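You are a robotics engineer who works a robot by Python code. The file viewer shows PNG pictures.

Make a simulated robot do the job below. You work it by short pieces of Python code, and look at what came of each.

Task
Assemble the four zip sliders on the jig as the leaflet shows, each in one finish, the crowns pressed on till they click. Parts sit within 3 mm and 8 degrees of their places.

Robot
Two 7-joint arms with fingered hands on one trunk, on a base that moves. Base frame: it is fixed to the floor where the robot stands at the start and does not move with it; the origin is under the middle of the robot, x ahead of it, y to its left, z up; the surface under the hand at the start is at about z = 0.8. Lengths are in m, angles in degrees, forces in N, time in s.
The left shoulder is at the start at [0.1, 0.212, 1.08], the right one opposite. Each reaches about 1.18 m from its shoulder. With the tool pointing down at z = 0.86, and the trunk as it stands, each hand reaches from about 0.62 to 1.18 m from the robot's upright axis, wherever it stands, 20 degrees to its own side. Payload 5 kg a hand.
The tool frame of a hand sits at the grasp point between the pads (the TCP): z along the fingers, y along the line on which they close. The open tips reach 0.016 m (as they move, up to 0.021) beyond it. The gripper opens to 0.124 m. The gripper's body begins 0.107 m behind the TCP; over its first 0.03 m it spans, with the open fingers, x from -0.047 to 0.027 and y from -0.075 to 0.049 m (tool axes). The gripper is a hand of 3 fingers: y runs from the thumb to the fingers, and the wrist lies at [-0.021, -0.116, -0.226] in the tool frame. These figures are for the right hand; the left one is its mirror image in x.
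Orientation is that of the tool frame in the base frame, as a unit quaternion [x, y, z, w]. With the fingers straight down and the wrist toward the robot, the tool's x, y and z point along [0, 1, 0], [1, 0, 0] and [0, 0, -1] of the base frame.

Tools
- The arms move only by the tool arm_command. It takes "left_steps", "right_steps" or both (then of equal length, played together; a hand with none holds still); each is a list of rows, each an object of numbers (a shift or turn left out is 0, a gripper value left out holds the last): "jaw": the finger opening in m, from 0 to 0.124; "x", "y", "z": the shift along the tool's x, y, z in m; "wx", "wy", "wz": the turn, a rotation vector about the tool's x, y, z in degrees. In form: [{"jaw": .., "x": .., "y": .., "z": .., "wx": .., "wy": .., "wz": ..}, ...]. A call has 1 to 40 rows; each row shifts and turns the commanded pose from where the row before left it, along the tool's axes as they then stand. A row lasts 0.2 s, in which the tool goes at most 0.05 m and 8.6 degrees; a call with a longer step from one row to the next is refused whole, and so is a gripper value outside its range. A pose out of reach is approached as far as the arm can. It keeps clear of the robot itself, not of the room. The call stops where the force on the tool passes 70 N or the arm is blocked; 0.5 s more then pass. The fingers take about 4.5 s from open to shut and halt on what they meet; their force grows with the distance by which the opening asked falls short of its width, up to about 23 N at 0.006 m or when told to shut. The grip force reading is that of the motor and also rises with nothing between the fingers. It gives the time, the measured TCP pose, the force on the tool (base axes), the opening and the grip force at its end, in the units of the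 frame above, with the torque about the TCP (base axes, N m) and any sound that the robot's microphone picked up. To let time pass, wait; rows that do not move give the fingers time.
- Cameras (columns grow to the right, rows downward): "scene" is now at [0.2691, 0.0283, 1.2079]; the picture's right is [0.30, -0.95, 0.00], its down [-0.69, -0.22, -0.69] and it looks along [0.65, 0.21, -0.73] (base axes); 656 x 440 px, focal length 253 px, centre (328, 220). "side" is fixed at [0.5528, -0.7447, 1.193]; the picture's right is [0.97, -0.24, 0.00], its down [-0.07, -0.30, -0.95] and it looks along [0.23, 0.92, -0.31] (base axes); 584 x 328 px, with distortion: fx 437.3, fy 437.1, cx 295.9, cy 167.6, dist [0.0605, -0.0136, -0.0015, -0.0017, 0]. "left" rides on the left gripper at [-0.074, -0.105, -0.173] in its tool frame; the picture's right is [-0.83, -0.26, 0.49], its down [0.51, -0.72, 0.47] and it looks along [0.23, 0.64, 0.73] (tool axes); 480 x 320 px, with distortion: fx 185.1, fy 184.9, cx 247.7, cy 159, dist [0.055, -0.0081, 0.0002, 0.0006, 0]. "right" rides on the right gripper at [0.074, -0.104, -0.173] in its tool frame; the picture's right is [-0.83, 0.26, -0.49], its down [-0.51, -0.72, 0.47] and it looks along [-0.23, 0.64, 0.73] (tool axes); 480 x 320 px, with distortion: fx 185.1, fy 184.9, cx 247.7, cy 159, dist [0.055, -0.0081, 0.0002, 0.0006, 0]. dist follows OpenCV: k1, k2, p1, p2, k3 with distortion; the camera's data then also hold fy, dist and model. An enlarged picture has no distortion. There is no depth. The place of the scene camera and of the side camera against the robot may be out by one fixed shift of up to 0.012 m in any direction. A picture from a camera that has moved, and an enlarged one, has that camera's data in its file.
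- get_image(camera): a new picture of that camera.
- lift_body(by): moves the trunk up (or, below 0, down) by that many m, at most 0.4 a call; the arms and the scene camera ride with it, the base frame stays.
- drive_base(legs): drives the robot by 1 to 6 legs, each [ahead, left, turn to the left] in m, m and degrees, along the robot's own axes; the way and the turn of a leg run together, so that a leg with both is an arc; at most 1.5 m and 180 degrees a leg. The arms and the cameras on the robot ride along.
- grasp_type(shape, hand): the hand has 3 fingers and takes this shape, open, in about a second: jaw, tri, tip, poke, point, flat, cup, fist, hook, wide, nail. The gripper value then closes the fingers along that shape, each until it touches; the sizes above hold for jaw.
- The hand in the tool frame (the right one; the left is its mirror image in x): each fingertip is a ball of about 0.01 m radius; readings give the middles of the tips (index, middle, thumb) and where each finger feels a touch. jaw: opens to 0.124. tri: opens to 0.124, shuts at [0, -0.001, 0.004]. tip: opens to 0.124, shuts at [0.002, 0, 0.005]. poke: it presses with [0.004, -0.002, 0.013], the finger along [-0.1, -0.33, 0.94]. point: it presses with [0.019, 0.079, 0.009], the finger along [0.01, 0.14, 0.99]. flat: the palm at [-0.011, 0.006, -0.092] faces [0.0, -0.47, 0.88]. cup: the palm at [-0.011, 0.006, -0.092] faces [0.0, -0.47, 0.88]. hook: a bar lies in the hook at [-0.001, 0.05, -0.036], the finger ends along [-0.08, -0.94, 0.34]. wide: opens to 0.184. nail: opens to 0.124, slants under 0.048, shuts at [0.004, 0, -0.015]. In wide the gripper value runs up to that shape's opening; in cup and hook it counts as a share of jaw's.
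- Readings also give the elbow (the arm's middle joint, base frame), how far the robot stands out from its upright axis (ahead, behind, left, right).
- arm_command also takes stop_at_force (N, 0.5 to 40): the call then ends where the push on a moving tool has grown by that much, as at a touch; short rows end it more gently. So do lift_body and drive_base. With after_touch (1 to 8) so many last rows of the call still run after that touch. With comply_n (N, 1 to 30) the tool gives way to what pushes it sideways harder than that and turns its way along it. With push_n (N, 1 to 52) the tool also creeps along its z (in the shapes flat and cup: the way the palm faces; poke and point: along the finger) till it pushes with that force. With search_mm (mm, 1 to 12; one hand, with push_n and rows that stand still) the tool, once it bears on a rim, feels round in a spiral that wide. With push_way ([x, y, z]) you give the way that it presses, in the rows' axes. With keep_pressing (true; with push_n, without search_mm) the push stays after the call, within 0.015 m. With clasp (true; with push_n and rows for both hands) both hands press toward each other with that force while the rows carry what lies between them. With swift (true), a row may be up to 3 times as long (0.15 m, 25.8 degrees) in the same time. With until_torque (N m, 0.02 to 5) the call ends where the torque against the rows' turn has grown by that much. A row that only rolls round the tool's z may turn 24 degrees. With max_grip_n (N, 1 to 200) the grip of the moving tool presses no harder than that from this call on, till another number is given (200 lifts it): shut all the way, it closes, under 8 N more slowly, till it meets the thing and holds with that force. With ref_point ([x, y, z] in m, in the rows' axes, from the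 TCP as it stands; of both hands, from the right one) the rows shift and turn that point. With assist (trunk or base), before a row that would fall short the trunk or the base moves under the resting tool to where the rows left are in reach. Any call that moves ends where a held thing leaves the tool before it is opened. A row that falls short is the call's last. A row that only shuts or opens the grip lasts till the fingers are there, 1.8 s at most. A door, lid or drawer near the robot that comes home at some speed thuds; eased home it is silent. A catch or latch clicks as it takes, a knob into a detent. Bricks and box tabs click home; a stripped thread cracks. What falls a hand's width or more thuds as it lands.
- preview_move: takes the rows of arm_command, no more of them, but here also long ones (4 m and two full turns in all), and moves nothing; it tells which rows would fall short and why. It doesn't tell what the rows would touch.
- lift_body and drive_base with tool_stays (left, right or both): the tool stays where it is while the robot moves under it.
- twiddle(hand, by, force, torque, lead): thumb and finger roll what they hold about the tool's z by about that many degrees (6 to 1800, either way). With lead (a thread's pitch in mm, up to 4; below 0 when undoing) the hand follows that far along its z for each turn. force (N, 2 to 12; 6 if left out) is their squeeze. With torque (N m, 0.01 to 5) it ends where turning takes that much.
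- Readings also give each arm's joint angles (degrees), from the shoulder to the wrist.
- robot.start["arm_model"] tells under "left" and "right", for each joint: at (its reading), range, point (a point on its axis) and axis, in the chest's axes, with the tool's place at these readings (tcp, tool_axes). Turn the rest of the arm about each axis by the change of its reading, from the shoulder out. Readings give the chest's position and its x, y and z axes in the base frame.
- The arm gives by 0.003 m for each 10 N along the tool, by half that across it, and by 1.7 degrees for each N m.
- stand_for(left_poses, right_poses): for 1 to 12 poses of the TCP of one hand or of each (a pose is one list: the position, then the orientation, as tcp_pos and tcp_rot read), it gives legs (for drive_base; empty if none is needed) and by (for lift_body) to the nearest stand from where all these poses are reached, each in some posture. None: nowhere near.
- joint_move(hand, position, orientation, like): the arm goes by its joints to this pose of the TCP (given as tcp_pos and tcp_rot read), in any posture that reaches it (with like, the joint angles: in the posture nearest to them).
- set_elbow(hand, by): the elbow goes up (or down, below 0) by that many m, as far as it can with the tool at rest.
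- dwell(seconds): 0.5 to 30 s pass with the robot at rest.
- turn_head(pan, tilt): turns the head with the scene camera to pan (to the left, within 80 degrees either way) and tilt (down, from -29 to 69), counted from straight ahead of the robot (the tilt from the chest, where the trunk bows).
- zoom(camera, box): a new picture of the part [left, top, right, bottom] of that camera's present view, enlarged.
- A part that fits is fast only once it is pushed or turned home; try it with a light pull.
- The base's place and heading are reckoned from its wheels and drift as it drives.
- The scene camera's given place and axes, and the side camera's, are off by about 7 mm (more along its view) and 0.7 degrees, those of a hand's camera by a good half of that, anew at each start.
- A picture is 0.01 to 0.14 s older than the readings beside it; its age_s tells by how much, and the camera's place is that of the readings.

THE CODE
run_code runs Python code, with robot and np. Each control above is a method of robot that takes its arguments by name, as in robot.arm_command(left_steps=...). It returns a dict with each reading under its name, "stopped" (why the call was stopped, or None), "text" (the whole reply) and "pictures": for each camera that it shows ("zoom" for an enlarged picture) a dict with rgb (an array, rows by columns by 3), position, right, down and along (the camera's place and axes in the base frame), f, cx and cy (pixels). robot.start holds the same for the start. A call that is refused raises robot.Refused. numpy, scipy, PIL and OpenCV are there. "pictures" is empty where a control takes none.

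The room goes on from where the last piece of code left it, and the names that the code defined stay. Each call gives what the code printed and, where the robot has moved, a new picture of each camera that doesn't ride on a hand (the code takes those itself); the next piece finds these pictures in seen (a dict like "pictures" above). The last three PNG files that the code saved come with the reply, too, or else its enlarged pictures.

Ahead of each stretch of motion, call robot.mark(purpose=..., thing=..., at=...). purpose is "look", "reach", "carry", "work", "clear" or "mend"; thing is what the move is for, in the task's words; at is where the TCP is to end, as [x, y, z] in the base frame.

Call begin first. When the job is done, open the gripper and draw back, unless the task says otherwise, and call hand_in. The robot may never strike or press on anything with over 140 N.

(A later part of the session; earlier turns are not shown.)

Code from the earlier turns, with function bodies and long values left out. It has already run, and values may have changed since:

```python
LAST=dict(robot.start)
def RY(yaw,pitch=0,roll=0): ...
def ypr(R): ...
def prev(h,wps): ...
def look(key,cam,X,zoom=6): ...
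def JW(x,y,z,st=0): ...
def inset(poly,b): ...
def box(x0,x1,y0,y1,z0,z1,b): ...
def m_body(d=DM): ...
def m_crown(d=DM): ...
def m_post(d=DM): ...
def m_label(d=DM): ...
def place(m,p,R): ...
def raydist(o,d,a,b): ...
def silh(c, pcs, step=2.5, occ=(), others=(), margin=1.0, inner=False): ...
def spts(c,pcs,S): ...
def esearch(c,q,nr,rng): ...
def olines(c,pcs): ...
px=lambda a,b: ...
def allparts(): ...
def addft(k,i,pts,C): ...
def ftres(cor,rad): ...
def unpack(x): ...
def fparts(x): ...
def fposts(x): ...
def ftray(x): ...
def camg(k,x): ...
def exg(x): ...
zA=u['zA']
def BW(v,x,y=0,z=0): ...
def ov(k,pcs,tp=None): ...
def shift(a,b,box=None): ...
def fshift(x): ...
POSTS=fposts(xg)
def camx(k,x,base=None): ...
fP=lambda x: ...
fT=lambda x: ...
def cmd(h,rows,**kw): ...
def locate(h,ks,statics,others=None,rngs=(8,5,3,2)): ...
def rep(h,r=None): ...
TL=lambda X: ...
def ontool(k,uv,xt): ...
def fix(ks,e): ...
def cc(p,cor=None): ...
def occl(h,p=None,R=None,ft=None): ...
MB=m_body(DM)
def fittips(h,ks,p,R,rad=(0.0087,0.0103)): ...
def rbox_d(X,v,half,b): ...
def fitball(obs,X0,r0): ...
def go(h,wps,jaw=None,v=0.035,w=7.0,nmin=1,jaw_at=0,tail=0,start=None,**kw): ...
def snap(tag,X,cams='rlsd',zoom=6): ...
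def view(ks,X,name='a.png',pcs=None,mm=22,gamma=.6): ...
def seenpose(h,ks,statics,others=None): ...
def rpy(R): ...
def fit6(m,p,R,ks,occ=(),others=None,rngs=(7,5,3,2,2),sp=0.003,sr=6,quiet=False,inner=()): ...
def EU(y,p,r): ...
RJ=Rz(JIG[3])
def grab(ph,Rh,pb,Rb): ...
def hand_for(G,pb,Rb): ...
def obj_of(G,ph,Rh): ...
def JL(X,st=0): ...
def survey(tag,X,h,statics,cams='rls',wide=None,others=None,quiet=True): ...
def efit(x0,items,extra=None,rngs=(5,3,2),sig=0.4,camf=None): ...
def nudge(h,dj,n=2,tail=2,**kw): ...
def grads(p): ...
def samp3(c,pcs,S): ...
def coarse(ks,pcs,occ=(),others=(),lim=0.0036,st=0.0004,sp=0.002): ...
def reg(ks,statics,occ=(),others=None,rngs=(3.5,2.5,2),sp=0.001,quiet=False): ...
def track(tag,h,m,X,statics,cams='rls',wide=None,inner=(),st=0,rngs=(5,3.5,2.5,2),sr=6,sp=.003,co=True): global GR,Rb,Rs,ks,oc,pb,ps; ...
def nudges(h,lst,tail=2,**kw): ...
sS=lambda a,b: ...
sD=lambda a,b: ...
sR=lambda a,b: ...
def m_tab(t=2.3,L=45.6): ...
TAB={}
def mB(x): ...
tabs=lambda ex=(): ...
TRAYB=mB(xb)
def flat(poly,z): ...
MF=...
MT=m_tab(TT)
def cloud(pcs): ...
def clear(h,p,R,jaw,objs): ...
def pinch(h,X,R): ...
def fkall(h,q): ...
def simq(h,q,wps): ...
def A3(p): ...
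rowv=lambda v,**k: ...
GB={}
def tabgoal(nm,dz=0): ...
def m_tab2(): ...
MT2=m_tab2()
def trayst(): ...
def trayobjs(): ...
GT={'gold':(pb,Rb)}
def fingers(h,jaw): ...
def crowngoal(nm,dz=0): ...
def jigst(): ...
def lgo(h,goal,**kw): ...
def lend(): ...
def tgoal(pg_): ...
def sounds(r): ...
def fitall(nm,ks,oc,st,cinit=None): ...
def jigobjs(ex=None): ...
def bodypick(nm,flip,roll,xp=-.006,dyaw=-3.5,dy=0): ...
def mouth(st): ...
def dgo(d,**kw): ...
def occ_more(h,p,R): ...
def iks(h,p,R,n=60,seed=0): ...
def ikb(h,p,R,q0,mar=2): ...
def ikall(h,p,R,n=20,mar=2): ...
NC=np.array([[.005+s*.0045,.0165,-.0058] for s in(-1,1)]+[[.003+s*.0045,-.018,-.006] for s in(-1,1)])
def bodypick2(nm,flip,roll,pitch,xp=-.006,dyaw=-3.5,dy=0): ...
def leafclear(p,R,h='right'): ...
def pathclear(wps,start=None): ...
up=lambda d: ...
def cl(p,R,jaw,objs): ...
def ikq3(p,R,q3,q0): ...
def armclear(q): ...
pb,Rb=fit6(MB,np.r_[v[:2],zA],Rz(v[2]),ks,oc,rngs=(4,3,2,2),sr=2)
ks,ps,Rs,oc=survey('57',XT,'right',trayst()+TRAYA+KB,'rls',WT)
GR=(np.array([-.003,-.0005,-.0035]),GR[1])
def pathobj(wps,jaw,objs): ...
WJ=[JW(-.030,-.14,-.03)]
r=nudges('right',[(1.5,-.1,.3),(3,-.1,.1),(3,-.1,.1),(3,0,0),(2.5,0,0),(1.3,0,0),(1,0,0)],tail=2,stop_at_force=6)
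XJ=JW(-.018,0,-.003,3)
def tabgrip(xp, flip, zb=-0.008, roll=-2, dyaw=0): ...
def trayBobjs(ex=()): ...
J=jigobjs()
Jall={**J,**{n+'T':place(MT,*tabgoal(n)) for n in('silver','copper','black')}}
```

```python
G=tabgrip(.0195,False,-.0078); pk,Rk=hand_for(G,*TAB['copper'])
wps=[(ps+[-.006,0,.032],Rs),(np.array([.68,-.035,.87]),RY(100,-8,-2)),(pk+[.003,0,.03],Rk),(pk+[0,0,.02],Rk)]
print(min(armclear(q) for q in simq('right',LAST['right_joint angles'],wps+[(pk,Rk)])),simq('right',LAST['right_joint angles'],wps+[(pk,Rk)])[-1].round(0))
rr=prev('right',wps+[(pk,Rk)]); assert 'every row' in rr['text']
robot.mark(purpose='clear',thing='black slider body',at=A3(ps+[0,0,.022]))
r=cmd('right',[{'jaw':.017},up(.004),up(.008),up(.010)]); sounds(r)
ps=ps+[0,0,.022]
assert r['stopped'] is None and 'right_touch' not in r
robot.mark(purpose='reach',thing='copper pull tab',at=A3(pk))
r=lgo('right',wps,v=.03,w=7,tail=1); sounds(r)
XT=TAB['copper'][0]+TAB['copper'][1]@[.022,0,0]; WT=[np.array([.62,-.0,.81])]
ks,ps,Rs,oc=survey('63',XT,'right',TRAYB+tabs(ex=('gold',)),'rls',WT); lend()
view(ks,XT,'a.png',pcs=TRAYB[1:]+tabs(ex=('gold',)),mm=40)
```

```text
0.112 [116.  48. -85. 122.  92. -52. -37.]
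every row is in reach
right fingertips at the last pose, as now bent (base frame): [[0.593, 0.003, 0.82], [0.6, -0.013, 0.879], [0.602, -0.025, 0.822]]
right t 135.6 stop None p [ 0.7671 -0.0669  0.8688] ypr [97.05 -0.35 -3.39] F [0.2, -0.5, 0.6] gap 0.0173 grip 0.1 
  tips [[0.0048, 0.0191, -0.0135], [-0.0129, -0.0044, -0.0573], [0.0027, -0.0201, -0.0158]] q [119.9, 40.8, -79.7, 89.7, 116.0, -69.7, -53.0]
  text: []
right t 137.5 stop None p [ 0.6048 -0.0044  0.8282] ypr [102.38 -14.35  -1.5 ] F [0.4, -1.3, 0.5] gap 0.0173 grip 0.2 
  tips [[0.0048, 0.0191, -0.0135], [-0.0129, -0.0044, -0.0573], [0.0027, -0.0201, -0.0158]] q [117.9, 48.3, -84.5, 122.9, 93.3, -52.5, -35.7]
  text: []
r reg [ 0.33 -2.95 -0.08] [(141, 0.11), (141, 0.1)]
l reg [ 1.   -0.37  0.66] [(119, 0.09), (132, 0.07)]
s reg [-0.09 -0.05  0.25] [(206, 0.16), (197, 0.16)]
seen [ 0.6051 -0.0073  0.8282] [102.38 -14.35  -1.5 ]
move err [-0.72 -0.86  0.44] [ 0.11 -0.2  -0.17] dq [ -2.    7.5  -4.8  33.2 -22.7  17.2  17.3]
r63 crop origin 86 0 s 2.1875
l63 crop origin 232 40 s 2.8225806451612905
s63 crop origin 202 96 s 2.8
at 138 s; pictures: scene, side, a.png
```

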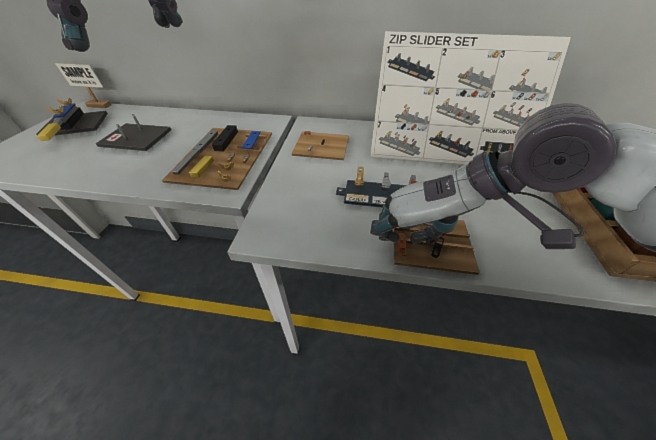

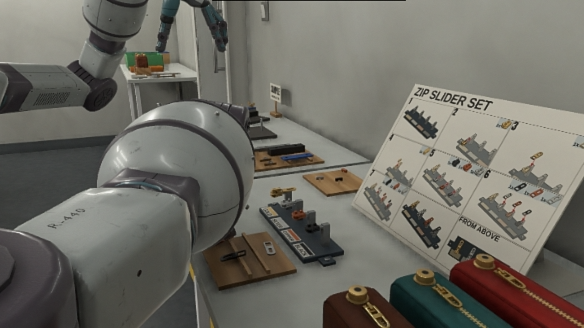

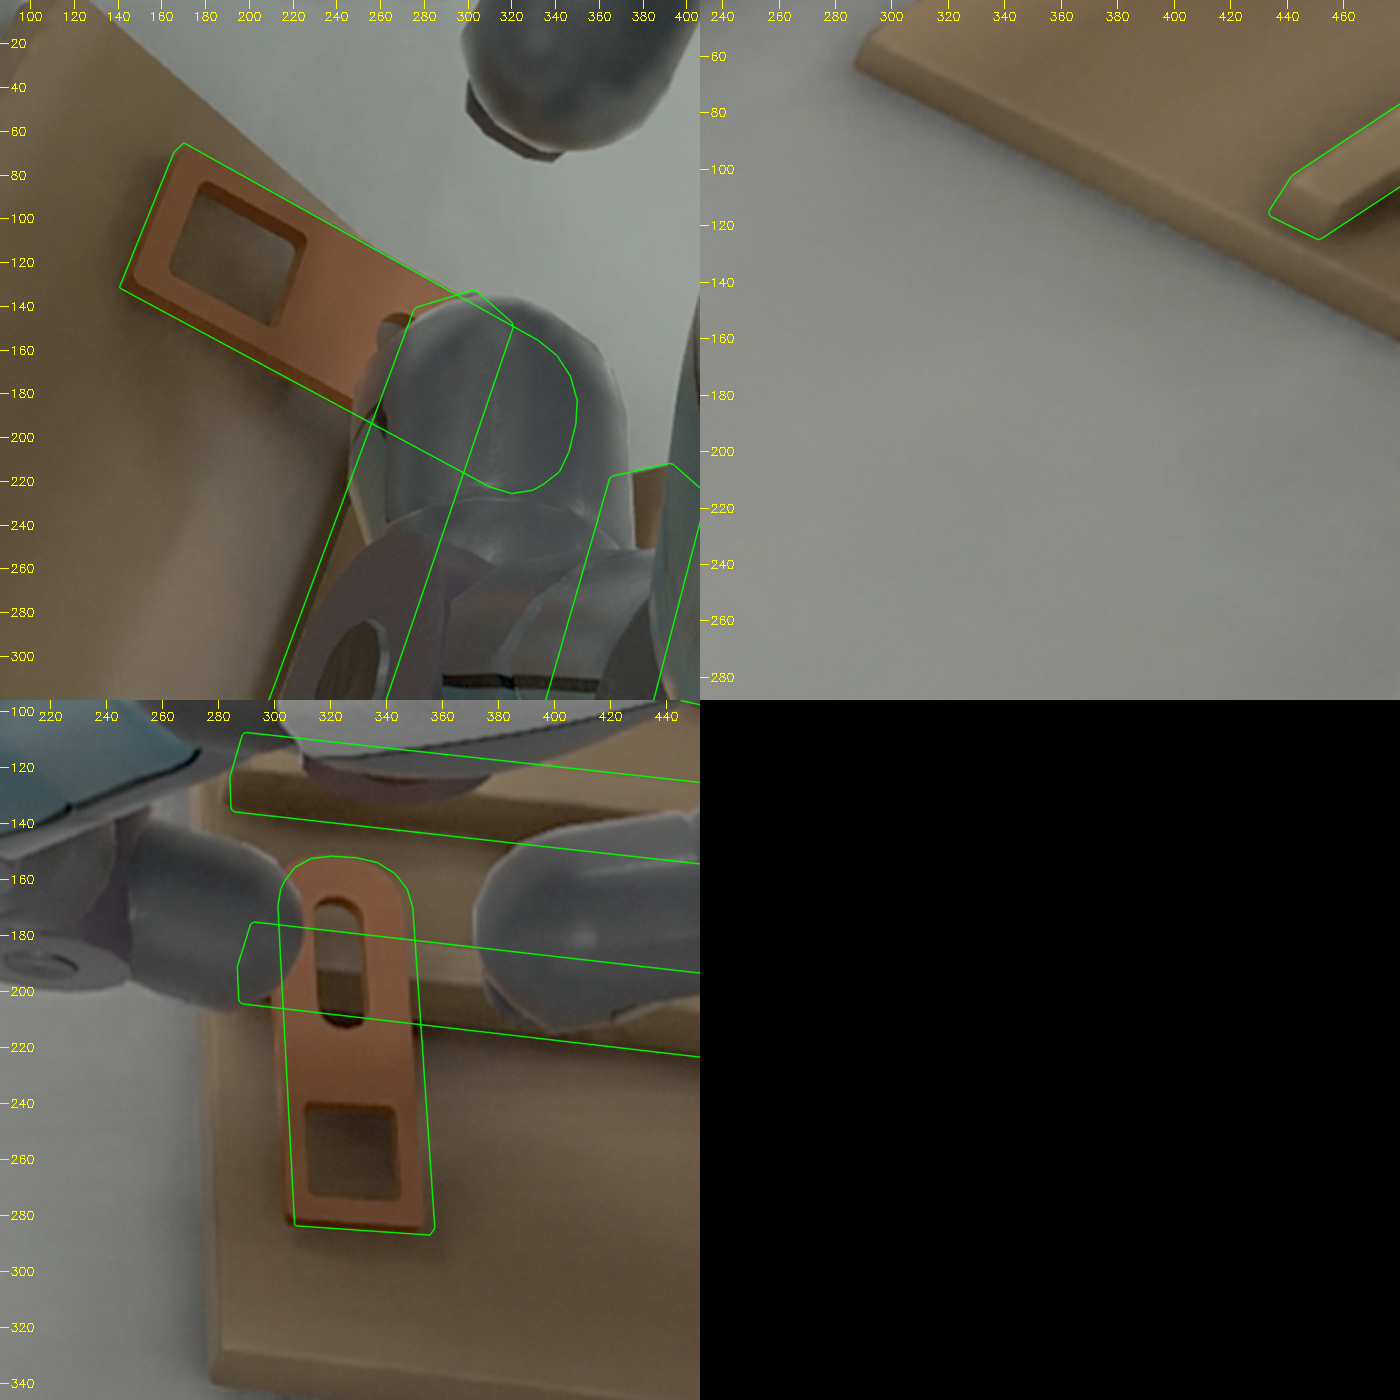

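```python
GT['copper']=None
WT=[np.array([.60,-.03,.81]),np.array([.57,0,.81])]
stB=lambda:TRAYB+tabs(ex=tuple(GT))
ks,ps,Rs,oc=survey('64',XT,'right',stB(),'rs',WT,place(MT,*TAB['copper']))
pb,Rb=fit6(MT2,*TAB['copper'],ks,oc,rngs=(5,3.5,2.5,2),sr=3)
p2,R2=fit6(MF,pb,Rb,ks,oc,rngs=(3,2.5,2),sr=3,inner=(1,2))
view(ks,XT,'a.png',pcs=TRAYB+place(MT2,pb,Rb),mm=40)
```

```text
r reg [ 0.62 -2.02 -1.22] [(131, 0.11), (179, 0.12), (130, 0.11)]
s reg [ 0.14 -0.09 -0.07] [(204, 0.15), (253, 0.14), (174, 0.16)]
seen [ 0.6054 -0.0064  0.827 ] [102.38 -14.35  -1.5 ]
fit [ 0.582  -0.0117  0.8082] ypr [ 12.2 -14.7   0.7] sd [0.01 0.01 0.02] [0.1 0.1 0. ] [('r64', 275, 0.33), ('s64', 242, 0.37)]
fit [ 0.582  -0.0116  0.8083] ypr [ 12.1 -14.7  -0.7] sd [0.02 0.01 0.02] [0.1 0.1 0.1] [('r64', 126, 0.11), ('s64', 107, 0.35), ('r64', 84, 0.51), ('s64', 79, 0.26)]
r64 crop origin 87 0 s 2.1875
s64 crop origin 202 95 s 2.8
at 138 s; pictures: a.png
```

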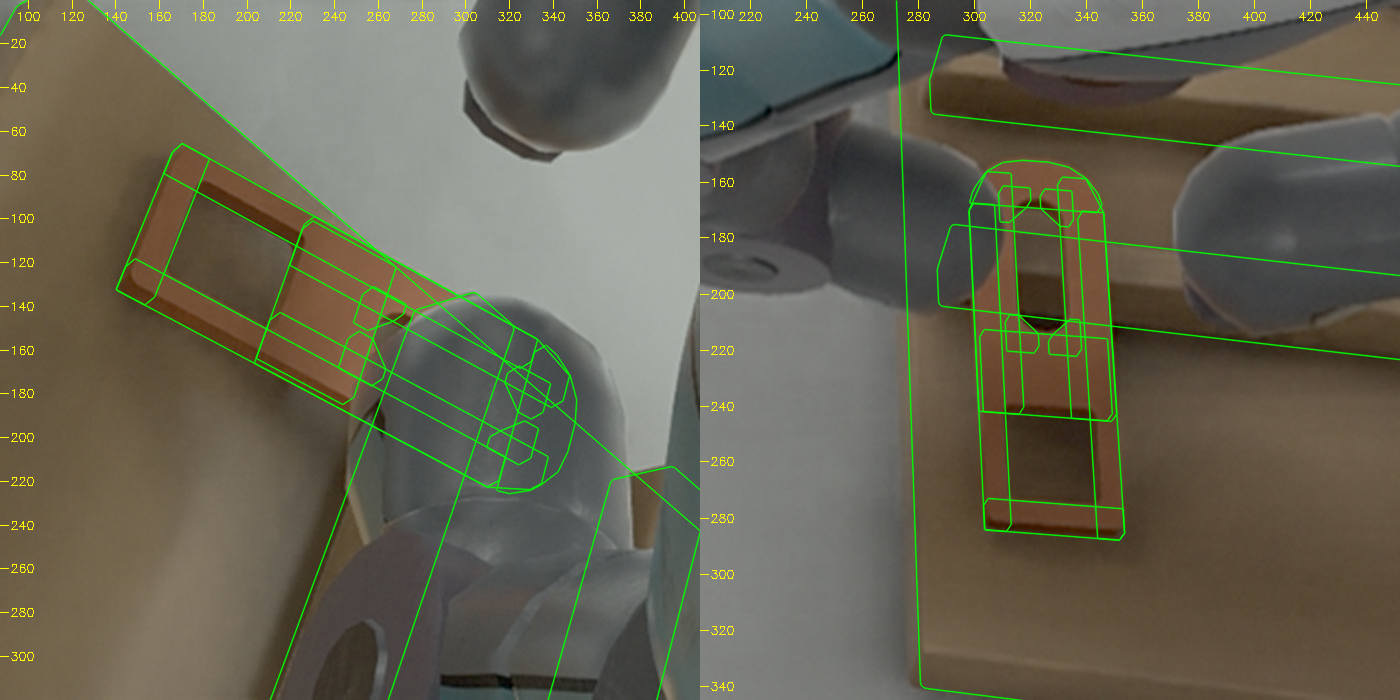

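```python
TAB['copper']=(pb,EU(12.2,-14.6,0))
G=tabgrip(.019,False,-.0076); pk,Rk=hand_for(G,*TAB['copper']); print(pk,ypr(Rk),cl(pk,Rk,.017,trayBobjs()))
r=lgo('right',[(pk+[0,0,.012],Rk),(pk+[0,0,.0003],Rk)],v=.007,tail=1,stop_at_force=3); sounds(r)
ks,ps,Rs,oc=survey('65',XT,'right',stB(),'rs',WT,place(MT,*TAB['copper'])); lend()
pb,Rb=fit6(MT2,*TAB['copper'],ks,oc,rngs=(5,3.5,2.5,2),sr=3); GR=grab(ps,Rs,pb,Rb)
print('tab x=19 in tool',(GR[0]+GR[1]@[.019,0,0])*1000)
view(ks,XT,'a.png',pcs=place(MT,pb,Rb),mm=30)
```

```text
[ 0.6056 -0.0055  0.8067] [102.7043 -14.6071  -1.9249] {'rail1:t1': 1.9, 'rail1:t2': 2.8}
right t 138.9 stop None p [ 0.6049 -0.0045  0.8075] ypr [102.84 -14.32  -1.88] F [-0.3, 0.3, -0.1] gap 0.0173 grip 0.1 
  tips [[0.0048, 0.0191, -0.0135], [-0.0129, -0.0044, -0.0573], [0.0027, -0.0201, -0.0158]] q [115.8, 48.3, -84.9, 122.3, 92.5, -51.3, -37.4]
  text: []
r reg [ 0.82 -1.34 -0.63] [(117, 0.1), (175, 0.09), (127, 0.09)]
s reg [-0.4  -0.03  0.66] [(201, 0.14), (237, 0.15), (162, 0.14)]
seen [ 0.6058 -0.0059  0.8069] [102.84 -14.32  -1.88]
move err [ 0.14 -0.43 -0.19] [-0.07  0.28  0.14] dq [-2.1  0.  -0.4 -0.6 -0.8  1.2 -1.7]
fit [ 0.5818 -0.0117  0.8085] ypr [ 12.4 -14.1  -0.4] sd [0.01 0.01 0.02] [0.1 0.1 0.1] [('r65', 256, 0.34), ('s65', 196, 0.38)]
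tab x=19 in tool [ 4.4467 -0.2828 -7.6864]
r65 crop origin 85 0 s 2.20125786163522
s65 crop origin 234 128 s 3.763440860215054
at 139 s; pictures: scene, side, a.png
```

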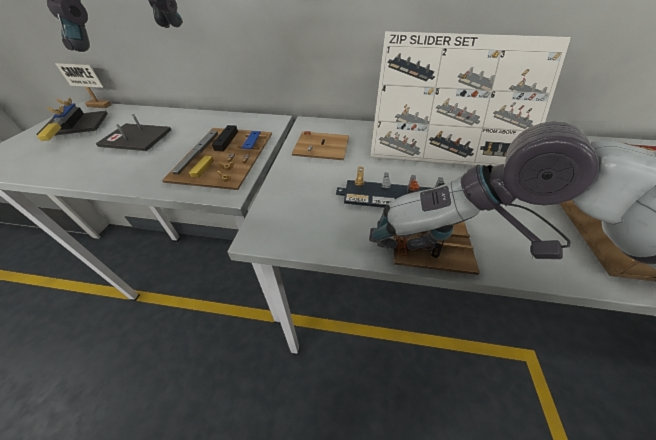

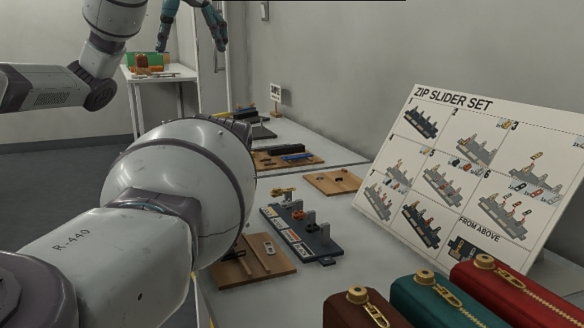

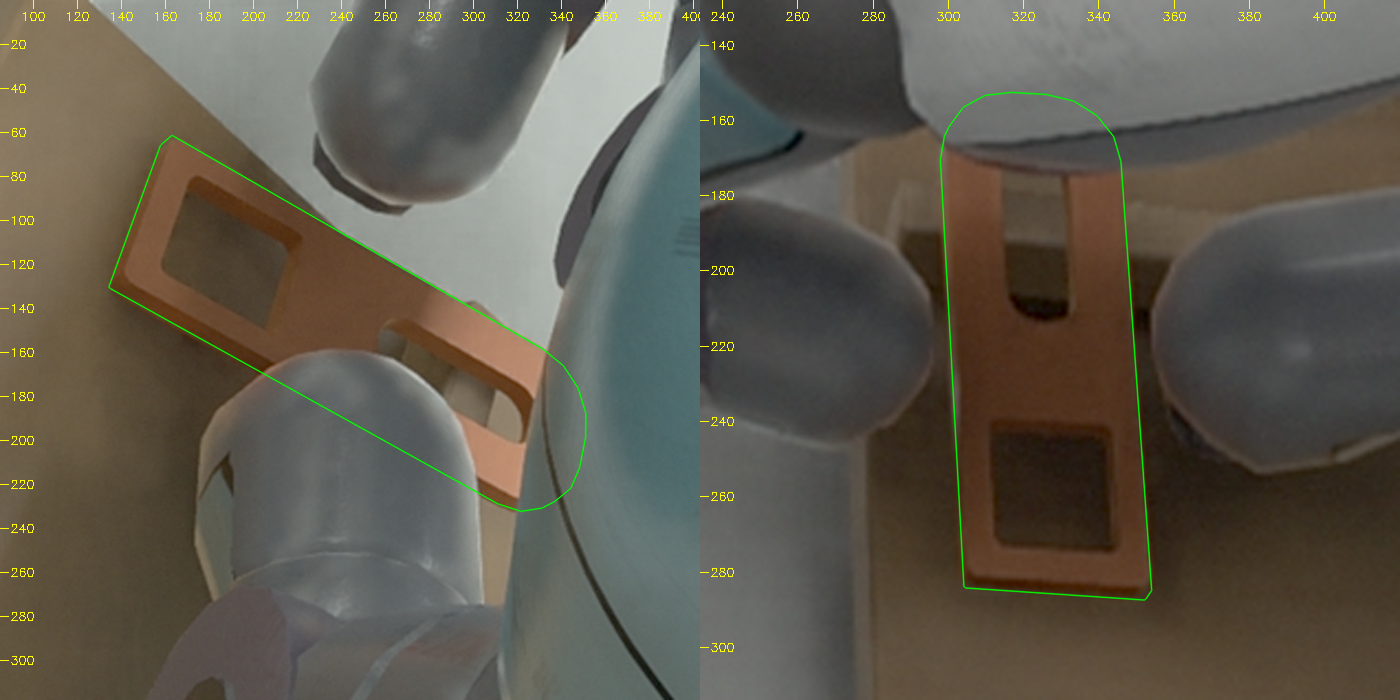

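```python
r=cmd('right',[{'jaw':0.0},{'x':0.0},{'x':0.0}],max_grip_n=5); sounds(r)
track('66','right',MT2,XT,stB(),cams='rs',wide=WT,co=False,sr=4)
print('tab x=19 in tool',(GR[0]+GR[1]@[.019,0,0])*1000)
view(ks,XT,'a.png',pcs=place(MT,pb,Rb),mm=30)
```

```text
right t 140.5 stop None p [ 0.6049 -0.0046  0.808 ] ypr [102.83 -14.32  -1.87] F [0.3, -0.5, 1.8] gap 0.0084 grip 4.5 
  tips [[0.0058, 0.0139, -0.0139], [-0.013, -0.0038, -0.0668], [0.0031, -0.0146, -0.0172]] q [115.8, 48.3, -84.9, 122.3, 92.5, -51.3, -37.3]
  extra {'right_mean force': [-0.16, 0.25, 0.77], 'right_touch': [[0.0024, 0.0062, -0.0061], None, [0.0041, -0.0087, -0.0092]]}
  text: []
r reg [ 0.83 -1.33 -0.61] [(95, 0.11), (165, 0.09), (118, 0.09)]
s reg [-0.05 -0.05  0.16] [(187, 0.16), (233, 0.14), (159, 0.14)]
seen [ 0.6057 -0.0059  0.8074] [102.83 -14.32  -1.87]
fit [ 0.5815 -0.0109  0.8084] ypr [ 12.1 -14.4  -0.2] sd [0.02 0.02 0.03] [0.2 0.1 0.1] [('r66', 187, 0.35), ('s66', 145, 0.29)]
pred [-182.33  -95.63  -44.58] [  3.6 -14.1  -0.4] fit [-182.52  -94.81  -45.27] [  3.3 -14.4  -0.2]
tab x=19 in tool [ 4.7482  0.4437 -7.1017]
r66 crop origin 84 0 s 2.2151898734177213
s66 crop origin 234 127 s 3.763440860215054
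at 141 s; pictures: scene, side, a.png
```

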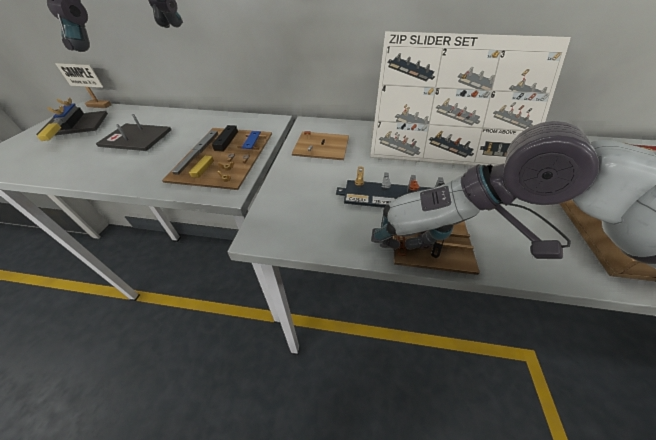

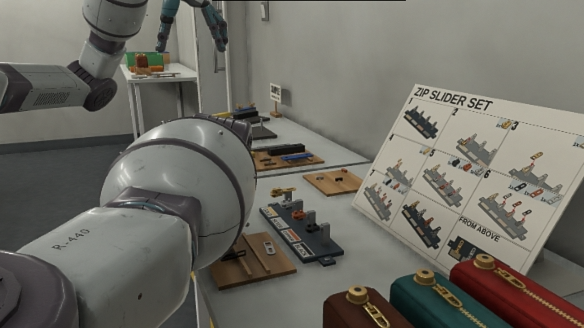

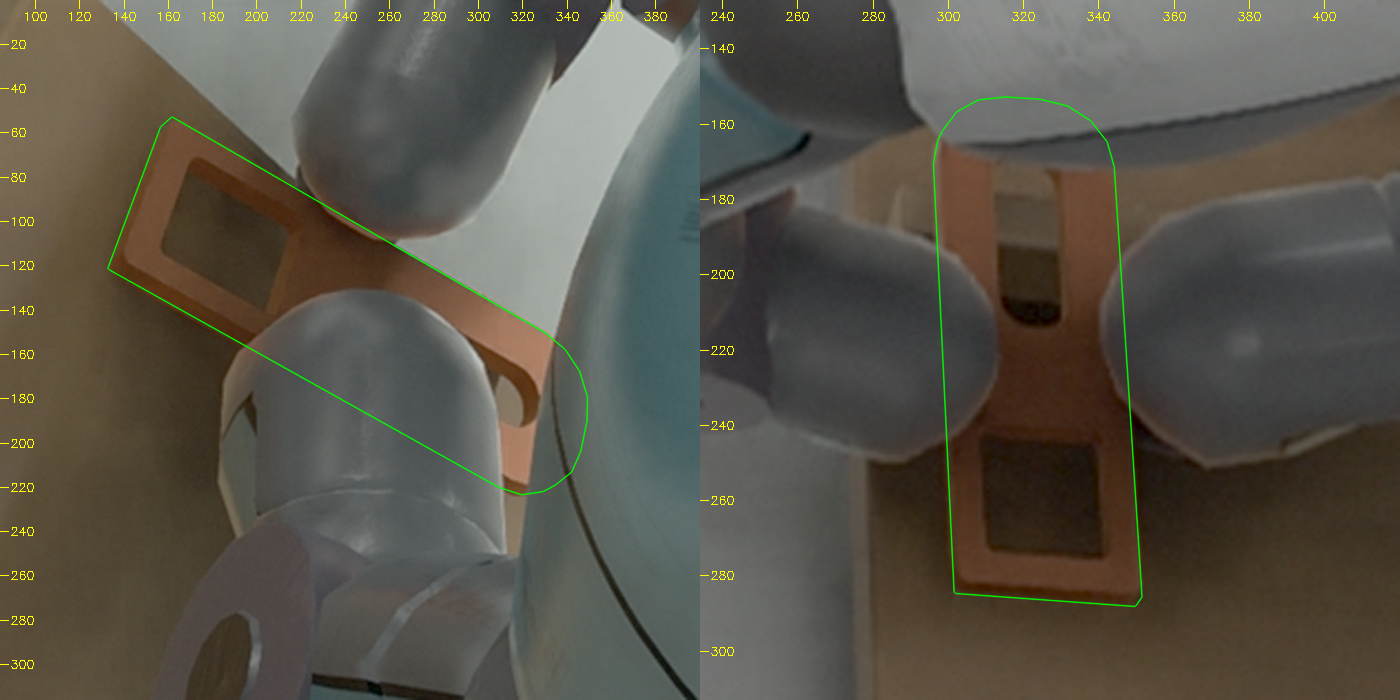

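```python
robot.mark(purpose='carry',thing='copper pull tab',at=A3(hand_for(GR,*tabgoal('copper'))[0]))
r=cmd('right',[up(.002),up(.005),up(.008)]); sounds(r)
track('67','right',MT2,XT+[0,0,.015],stB(),cams='rs',wide=WT,sr=4)
print('tab x=19 in tool',(GR[0]+GR[1]@[.019,0,0])*1000)
view(ks,XT+[0,0,.015],'a.png',pcs=place(MT,pb,Rb),mm=30)
```

```text
right t 141.5 stop None p [ 0.6057 -0.0052  0.8231] ypr [102.87 -14.35  -1.99] F [-0.5, -1.1, -0.6] gap 0.0078 grip 4.4 
  tips [[0.0064, 0.0128, -0.0134], [-0.0137, -0.004, -0.068], [0.0031, -0.0146, -0.0172]] q [116.7, 48.3, -83.9, 122.4, 93.6, -52.4, -37.0]
  extra {'right_touch': [[0.0014, 0.0063, -0.0066], None, [0.0036, -0.0091, -0.0083]]}
  text: []
r reg [ 0.48 -1.44 -0.39] [(88, 0.13), (171, 0.11), (121, 0.09)]
s reg [ 0.17 -0.11 -0.06] [(207, 0.13), (250, 0.14), (171, 0.12)]
seen [ 0.6061 -0.0066  0.8227] [102.87 -14.35  -1.99]
fit [ 0.5824 -0.011   0.8227] ypr [ 11.7 -14.    0.3] sd [0.02 0.02 0.03] [0.1 0.1 0.1] [('r67', 178, 0.38), ('s67', 148, 0.23)]
pred [-182.2   -95.61  -29.97] [  3.4 -14.4  -0.1] fit [-181.62  -95.04  -30.9 ] [  2.9 -14.    0.3]
tab x=19 in tool [ 4.3883  0.7912 -5.922 ]
r67 crop origin 83 0 s 2.2151898734177213
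s67 crop origin 230 125 s 3.6458333333333335
at 142 s; pictures: scene, side, a.png
```

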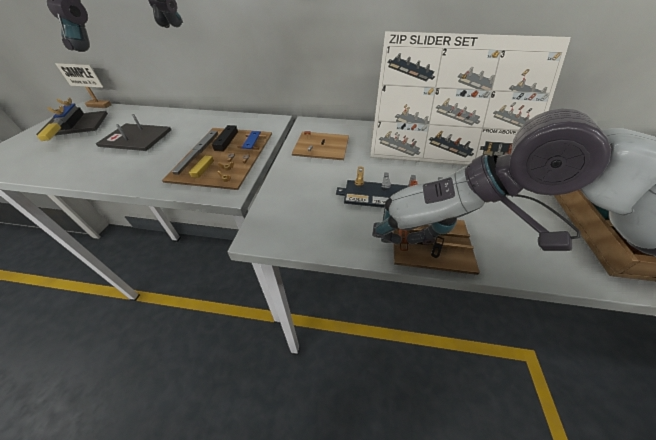

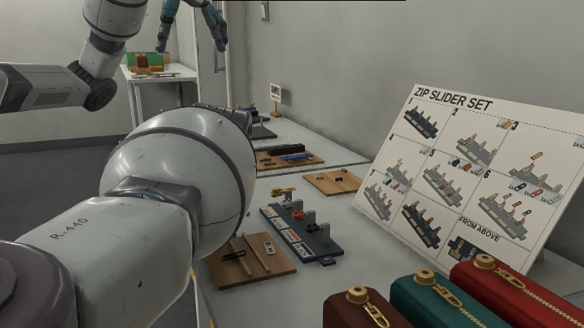

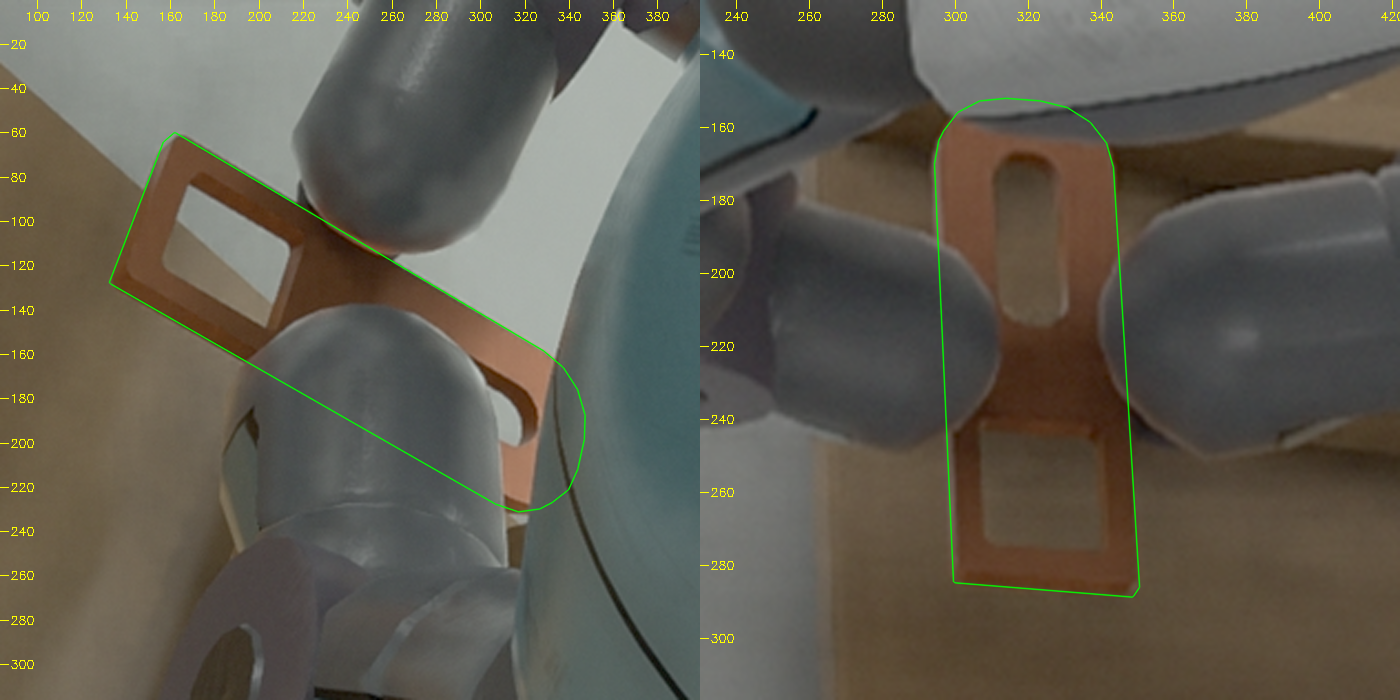

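```python
ph,Rh=hand_for(GR,*tabgoal('copper',.0105))
wps=[(ps+[.006,0,.022],Rs),(np.array([.68,-.006,.875]),RY(100,-7,-2)),(ph+RJ@[-.015,0,.014],Rh),(ph,Rh)]
print(pathobj(wps,.008,jigobjs()))
r=lgo('right',wps,v=.022,w=5,tail=1); sounds(r)
XJ=JW(-.008,0,.006,2); WJ=[JW(-.03,-.09,-.03)]
track('68','right',MT2,XJ,jigst(),cams='rls',wide=WJ,st=2,sr=4); lend()
print('goal',JL(tabgoal('copper')[0],2),rpy(RJ.T@tabgoal('copper')[1]),'tab x=19 in tool',(GR[0]+GR[1]@[.019,0,0])*1000)
view(ks,XJ,'a.png',pcs=place(MT,pb,Rb)+place(MB,*GB['copper']),mm=32)
```

```text
{}
right t 144.0 stop None p [ 0.7672 -0.0047  0.8602] ypr [98.76 -0.54 -1.8 ] F [0.9, -0.7, 0.5] gap 0.0078 grip 5.1 
  tips [[0.0064, 0.0128, -0.0134], [-0.0137, -0.004, -0.068], [0.0031, -0.0146, -0.0172]] q [120.5, 34.5, -81.2, 88.2, 113.3, -68.4, -50.2]
  extra {'right_touch': [[0.0012, 0.0059, -0.0068], None, [0.0037, -0.0092, -0.0085]]}
  text: []
r reg [-0.07 -2.46 -1.37] [(446, 0.16), (589, 0.16)]
l reg [0.9  0.93 0.39] [(645, 0.25), (861, 0.16)]
s reg [-0.05 -0.03  0.04] [(877, 0.12), (1039, 0.1)]
seen [ 0.7671 -0.0072  0.8588] [98.76 -0.54 -1.8 ]
fit [ 0.7435 -0.0109  0.866 ] ypr [ 8.1 -0.  -1.1] sd [0.01 0.02 0.02] [0.1 0.1 0.1] [('r68', 179, 0.18), ('l68', 93, 0.35), ('s68', 103, 0.24)]
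pred [-21.88   1.45  10.97] [-0.7 -0.2 -0.1] fit [-22.41   0.48  12.39] [-0.6 -0.  -1.1]
move err [-0.29  1.01  0.57] [-0.14 -0.24 -0.24] dq [  3.8 -13.8   2.7 -34.2  19.7 -16.  -13.2]
goal [-21.57   0.33   0.  ] [-0.4741  0.      0.    ] tab x=19 in tool [ 4.9003 -0.1026 -7.3028]
r68 crop origin 90 0 s 2.1875
l68 crop origin 164 79 s 4.166666666666667
s68 crop origin 243 131 s 4.022988505747127
at 144 s; pictures: scene, side, a.png
```

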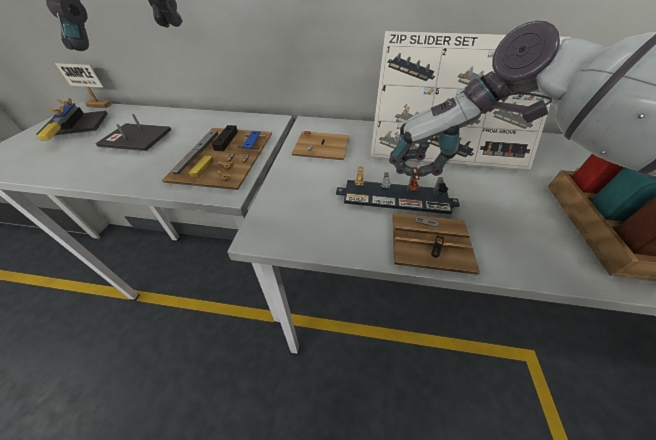

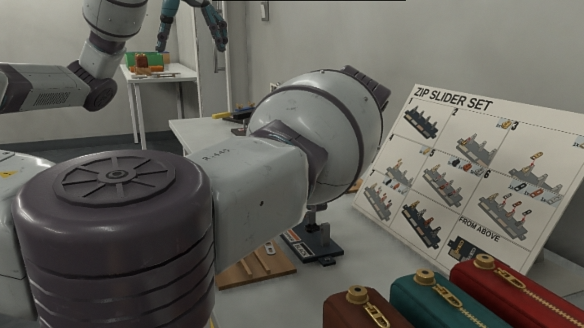

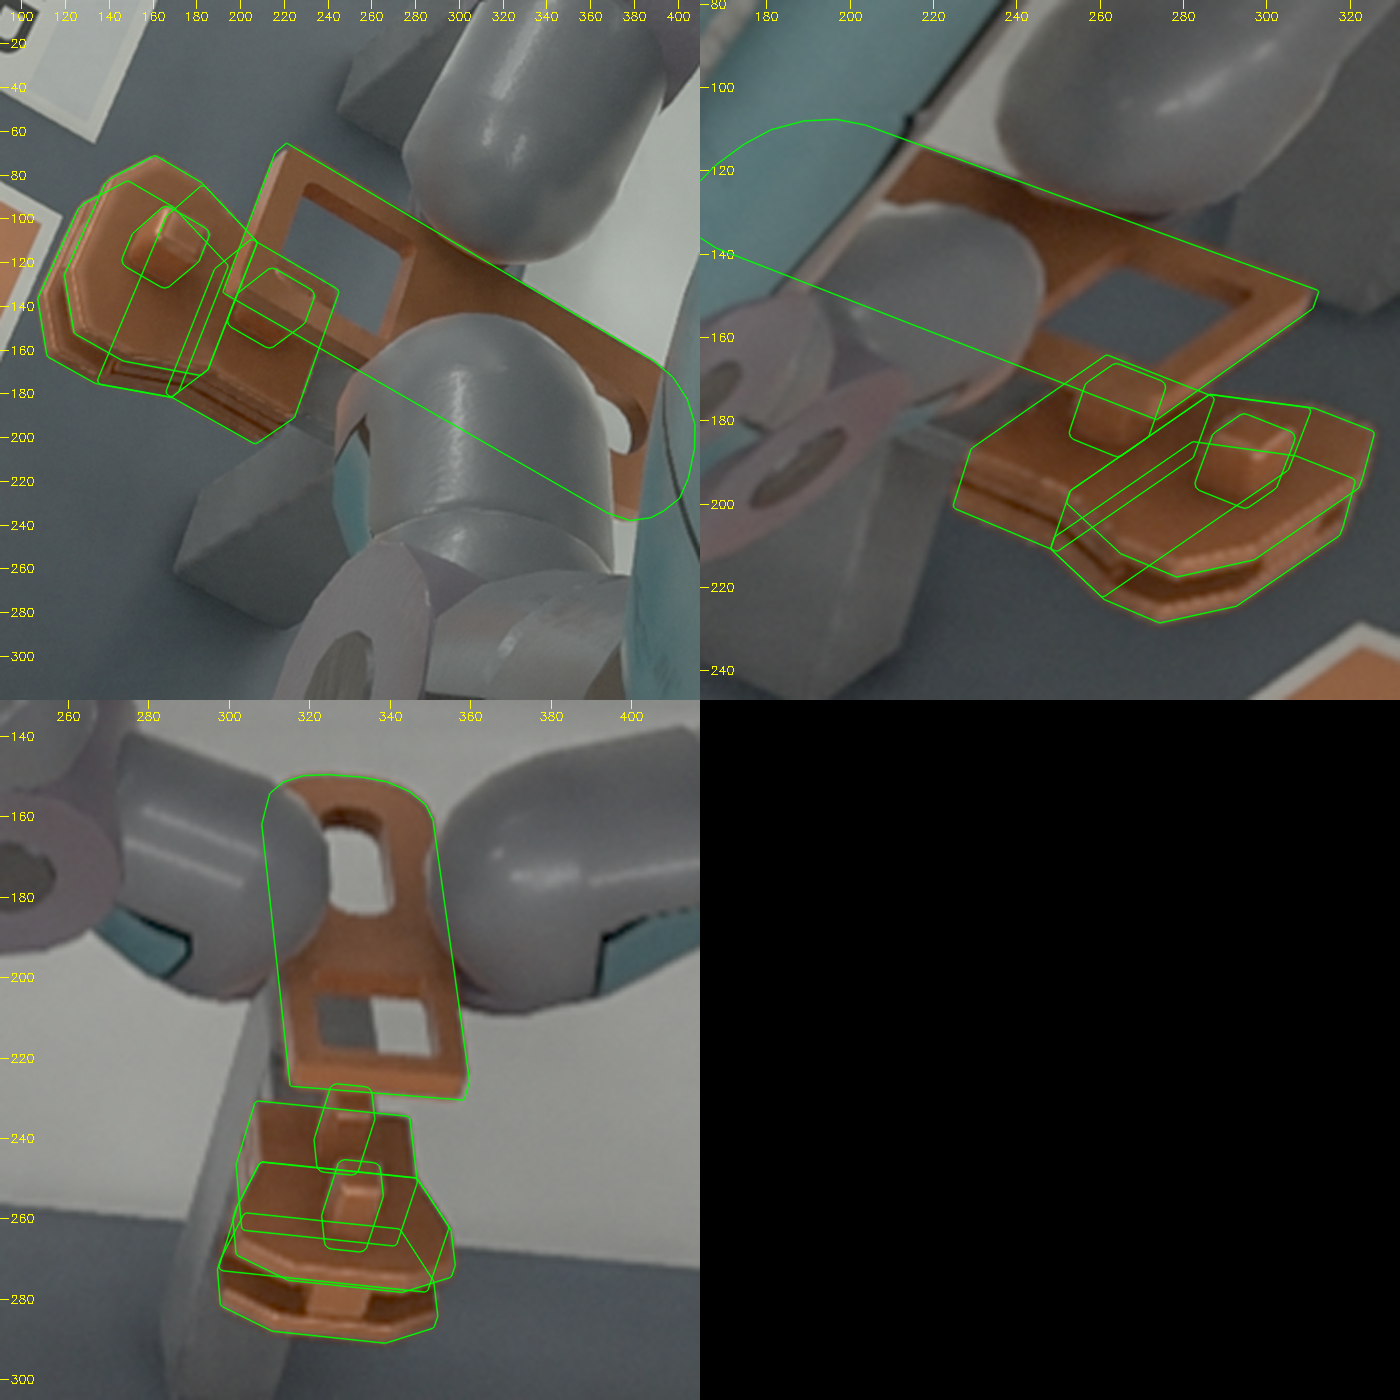

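```python
r=nudges('right',[(.5,-.1,-2.5),(.35,-.05,-3),(0,0,-2.6),(0,0,-2),(0,0,-1.2)],tail=2,stop_at_force=3); sounds(r)
XJ=JW(-.008,0,.002,2)
track('69','right',MT2,XJ,jigst(),cams='rls',wide=WJ,st=2,sr=4,co=False)
view(ks,XJ,'a.png',pcs=place(MT,pb,Rb),mm=32)
```

```text
right t 145.5 stop None p [ 0.7681 -0.0074  0.8476] ypr [98.81 -0.54 -1.77] F [0.0, 0.6, 0.8] gap 0.0079 grip 4.9 
  tips [[0.0064, 0.0128, -0.0134], [-0.0131, -0.0042, -0.0692], [0.0039, -0.0149, -0.0166]] q [119.6, 34.6, -81.2, 88.1, 112.8, -68.0, -50.7]
  extra {'right_mean force': [0.33, 0.27, 0.55], 'right_touch': [[0.0021, 0.0061, -0.0074], None, [0.0043, -0.0092, -0.0084]]}
  text: []
r reg [-0.23 -0.47 -0.5 ] [(410, 0.09), (541, 0.12)]
l reg [0.87 1.04 0.55] [(649, 0.26), (831, 0.17)]
s reg [-0.08 -0.02  0.09] [(841, 0.11), (1004, 0.11)]
seen [ 0.7679 -0.0079  0.8471] [98.81 -0.54 -1.77]
fit [ 0.7438 -0.011   0.8544] ypr [ 5.8  0.  -1. ] sd [0.01 0.02 0.02] [0.1 0.1 0.1] [('r69', 168, 0.17), ('l69', 84, 0.27), ('s69', 97, 0.4)]
pred [-21.79  -0.38   0.7 ] [-0.6 -0.  -1.2] fit [-22.09   0.39   0.75] [-3.  0. -1.]
r69 crop origin 85 0 s 2.1875
l69 crop origin 163 76 s 4.216867469879518
s69 crop origin 240 134 s 4.022988505747127
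at 146 s; pictures: scene, side, a.png
```

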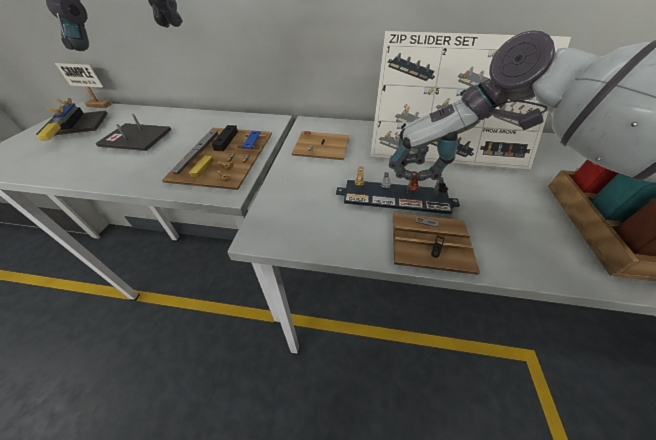

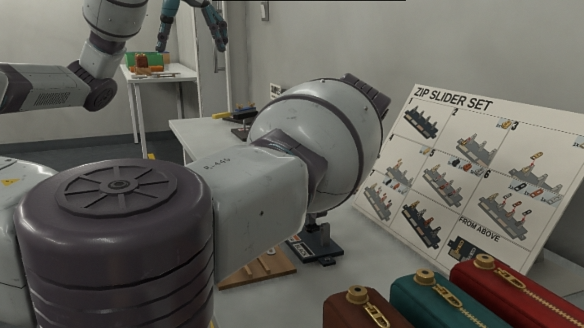

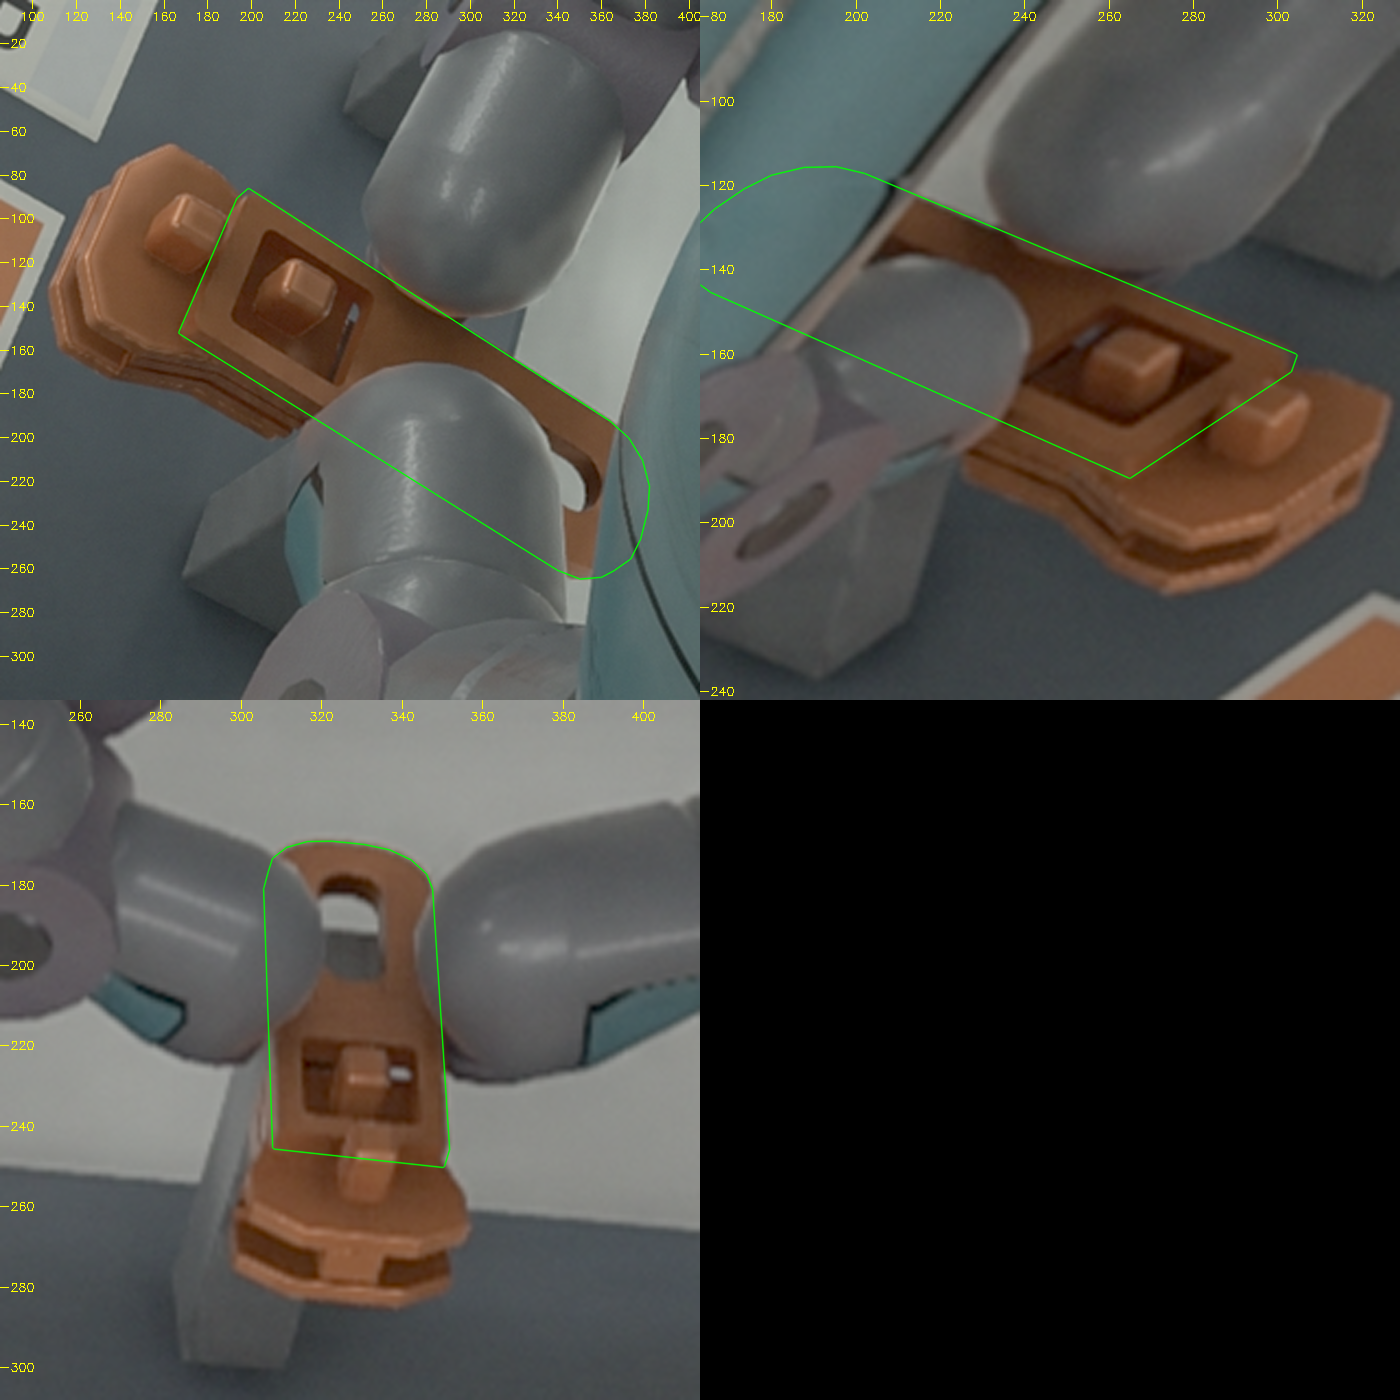

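```python
ph,Rh=hand_for(GR,*tabgoal('copper',.0003))
r=lgo('right',[(ph,Rh)],v=.001,w=1.5,tail=1); sounds(r)
robot.mark(purpose='clear',thing='copper pull tab',at=A3(ph+[0,0,.02]))
r=cmd('right',[{'jaw':.017}]); sounds(r)
ks,ps,Rs,oc=survey('70',XJ,'right',jigst(),'rls',WJ,place(MT,*tabgoal('copper')))
GT['copper']=tabgoal('copper'); fitall('copper',ks,oc,2)
view(ks,XJ,'a.png',pcs=place(MT,*GT['copper']),mm=32)
```

```text
right t 146.2 stop None p [ 0.7684 -0.004   0.8476] ypr [101.32  -0.51  -2.84] F [0.0, -1.1, 1.7] gap 0.0079 grip 4.9 
  tips [[0.0064, 0.0128, -0.0134], [-0.0131, -0.0042, -0.0692], [0.0039, -0.0149, -0.0166]] q [118.9, 34.0, -80.4, 86.9, 114.3, -69.3, -53.8]
  extra {'right_touch': [[0.0008, 0.0059, -0.0067], None, [0.0042, -0.0082, -0.008]]}
  text: []
right t 147.6 stop None p [ 0.7684 -0.0041  0.8476] ypr [101.34  -0.53  -2.78] F [0.3, 0.1, 0.5] gap 0.017 grip 0.0 
  tips [[0.0048, 0.0188, -0.0137], [-0.0125, -0.0049, -0.0574], [0.0026, -0.0189, -0.0176]] q [118.9, 34.0, -80.4, 86.9, 114.2, -69.4, -53.8]
  extra {'right_mean force': [-0.01, 0.05, -0.04]}
  text: []
r reg [-0.27 -2.1  -0.48] [(441, 0.16), (537, 0.12)]
l reg [0.89 0.99 0.44] [(667, 0.27), (832, 0.17)]
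s reg [-0.09 -0.01  0.06] [(844, 0.11), (1008, 0.1)]
seen [ 0.7681 -0.0062  0.8472] [101.34  -0.53  -2.78]
copper body [-8.13  0.22 -7.76] [-0.8 -0.1  0.4] [(125, 0.17), (69, 0.2), (53, 0.13)]
  tab [-21.53   0.88   0.63] [-0.7  0.1  0.2] [(136, 0.1), (54, 0.2), (110, 0.24)]
r70 crop origin 87 0 s 2.1875
l70 crop origin 163 75 s 4.216867469879518
s70 crop origin 240 134 s 4.022988505747127
at 148 s; pictures: scene, side, a.png
```

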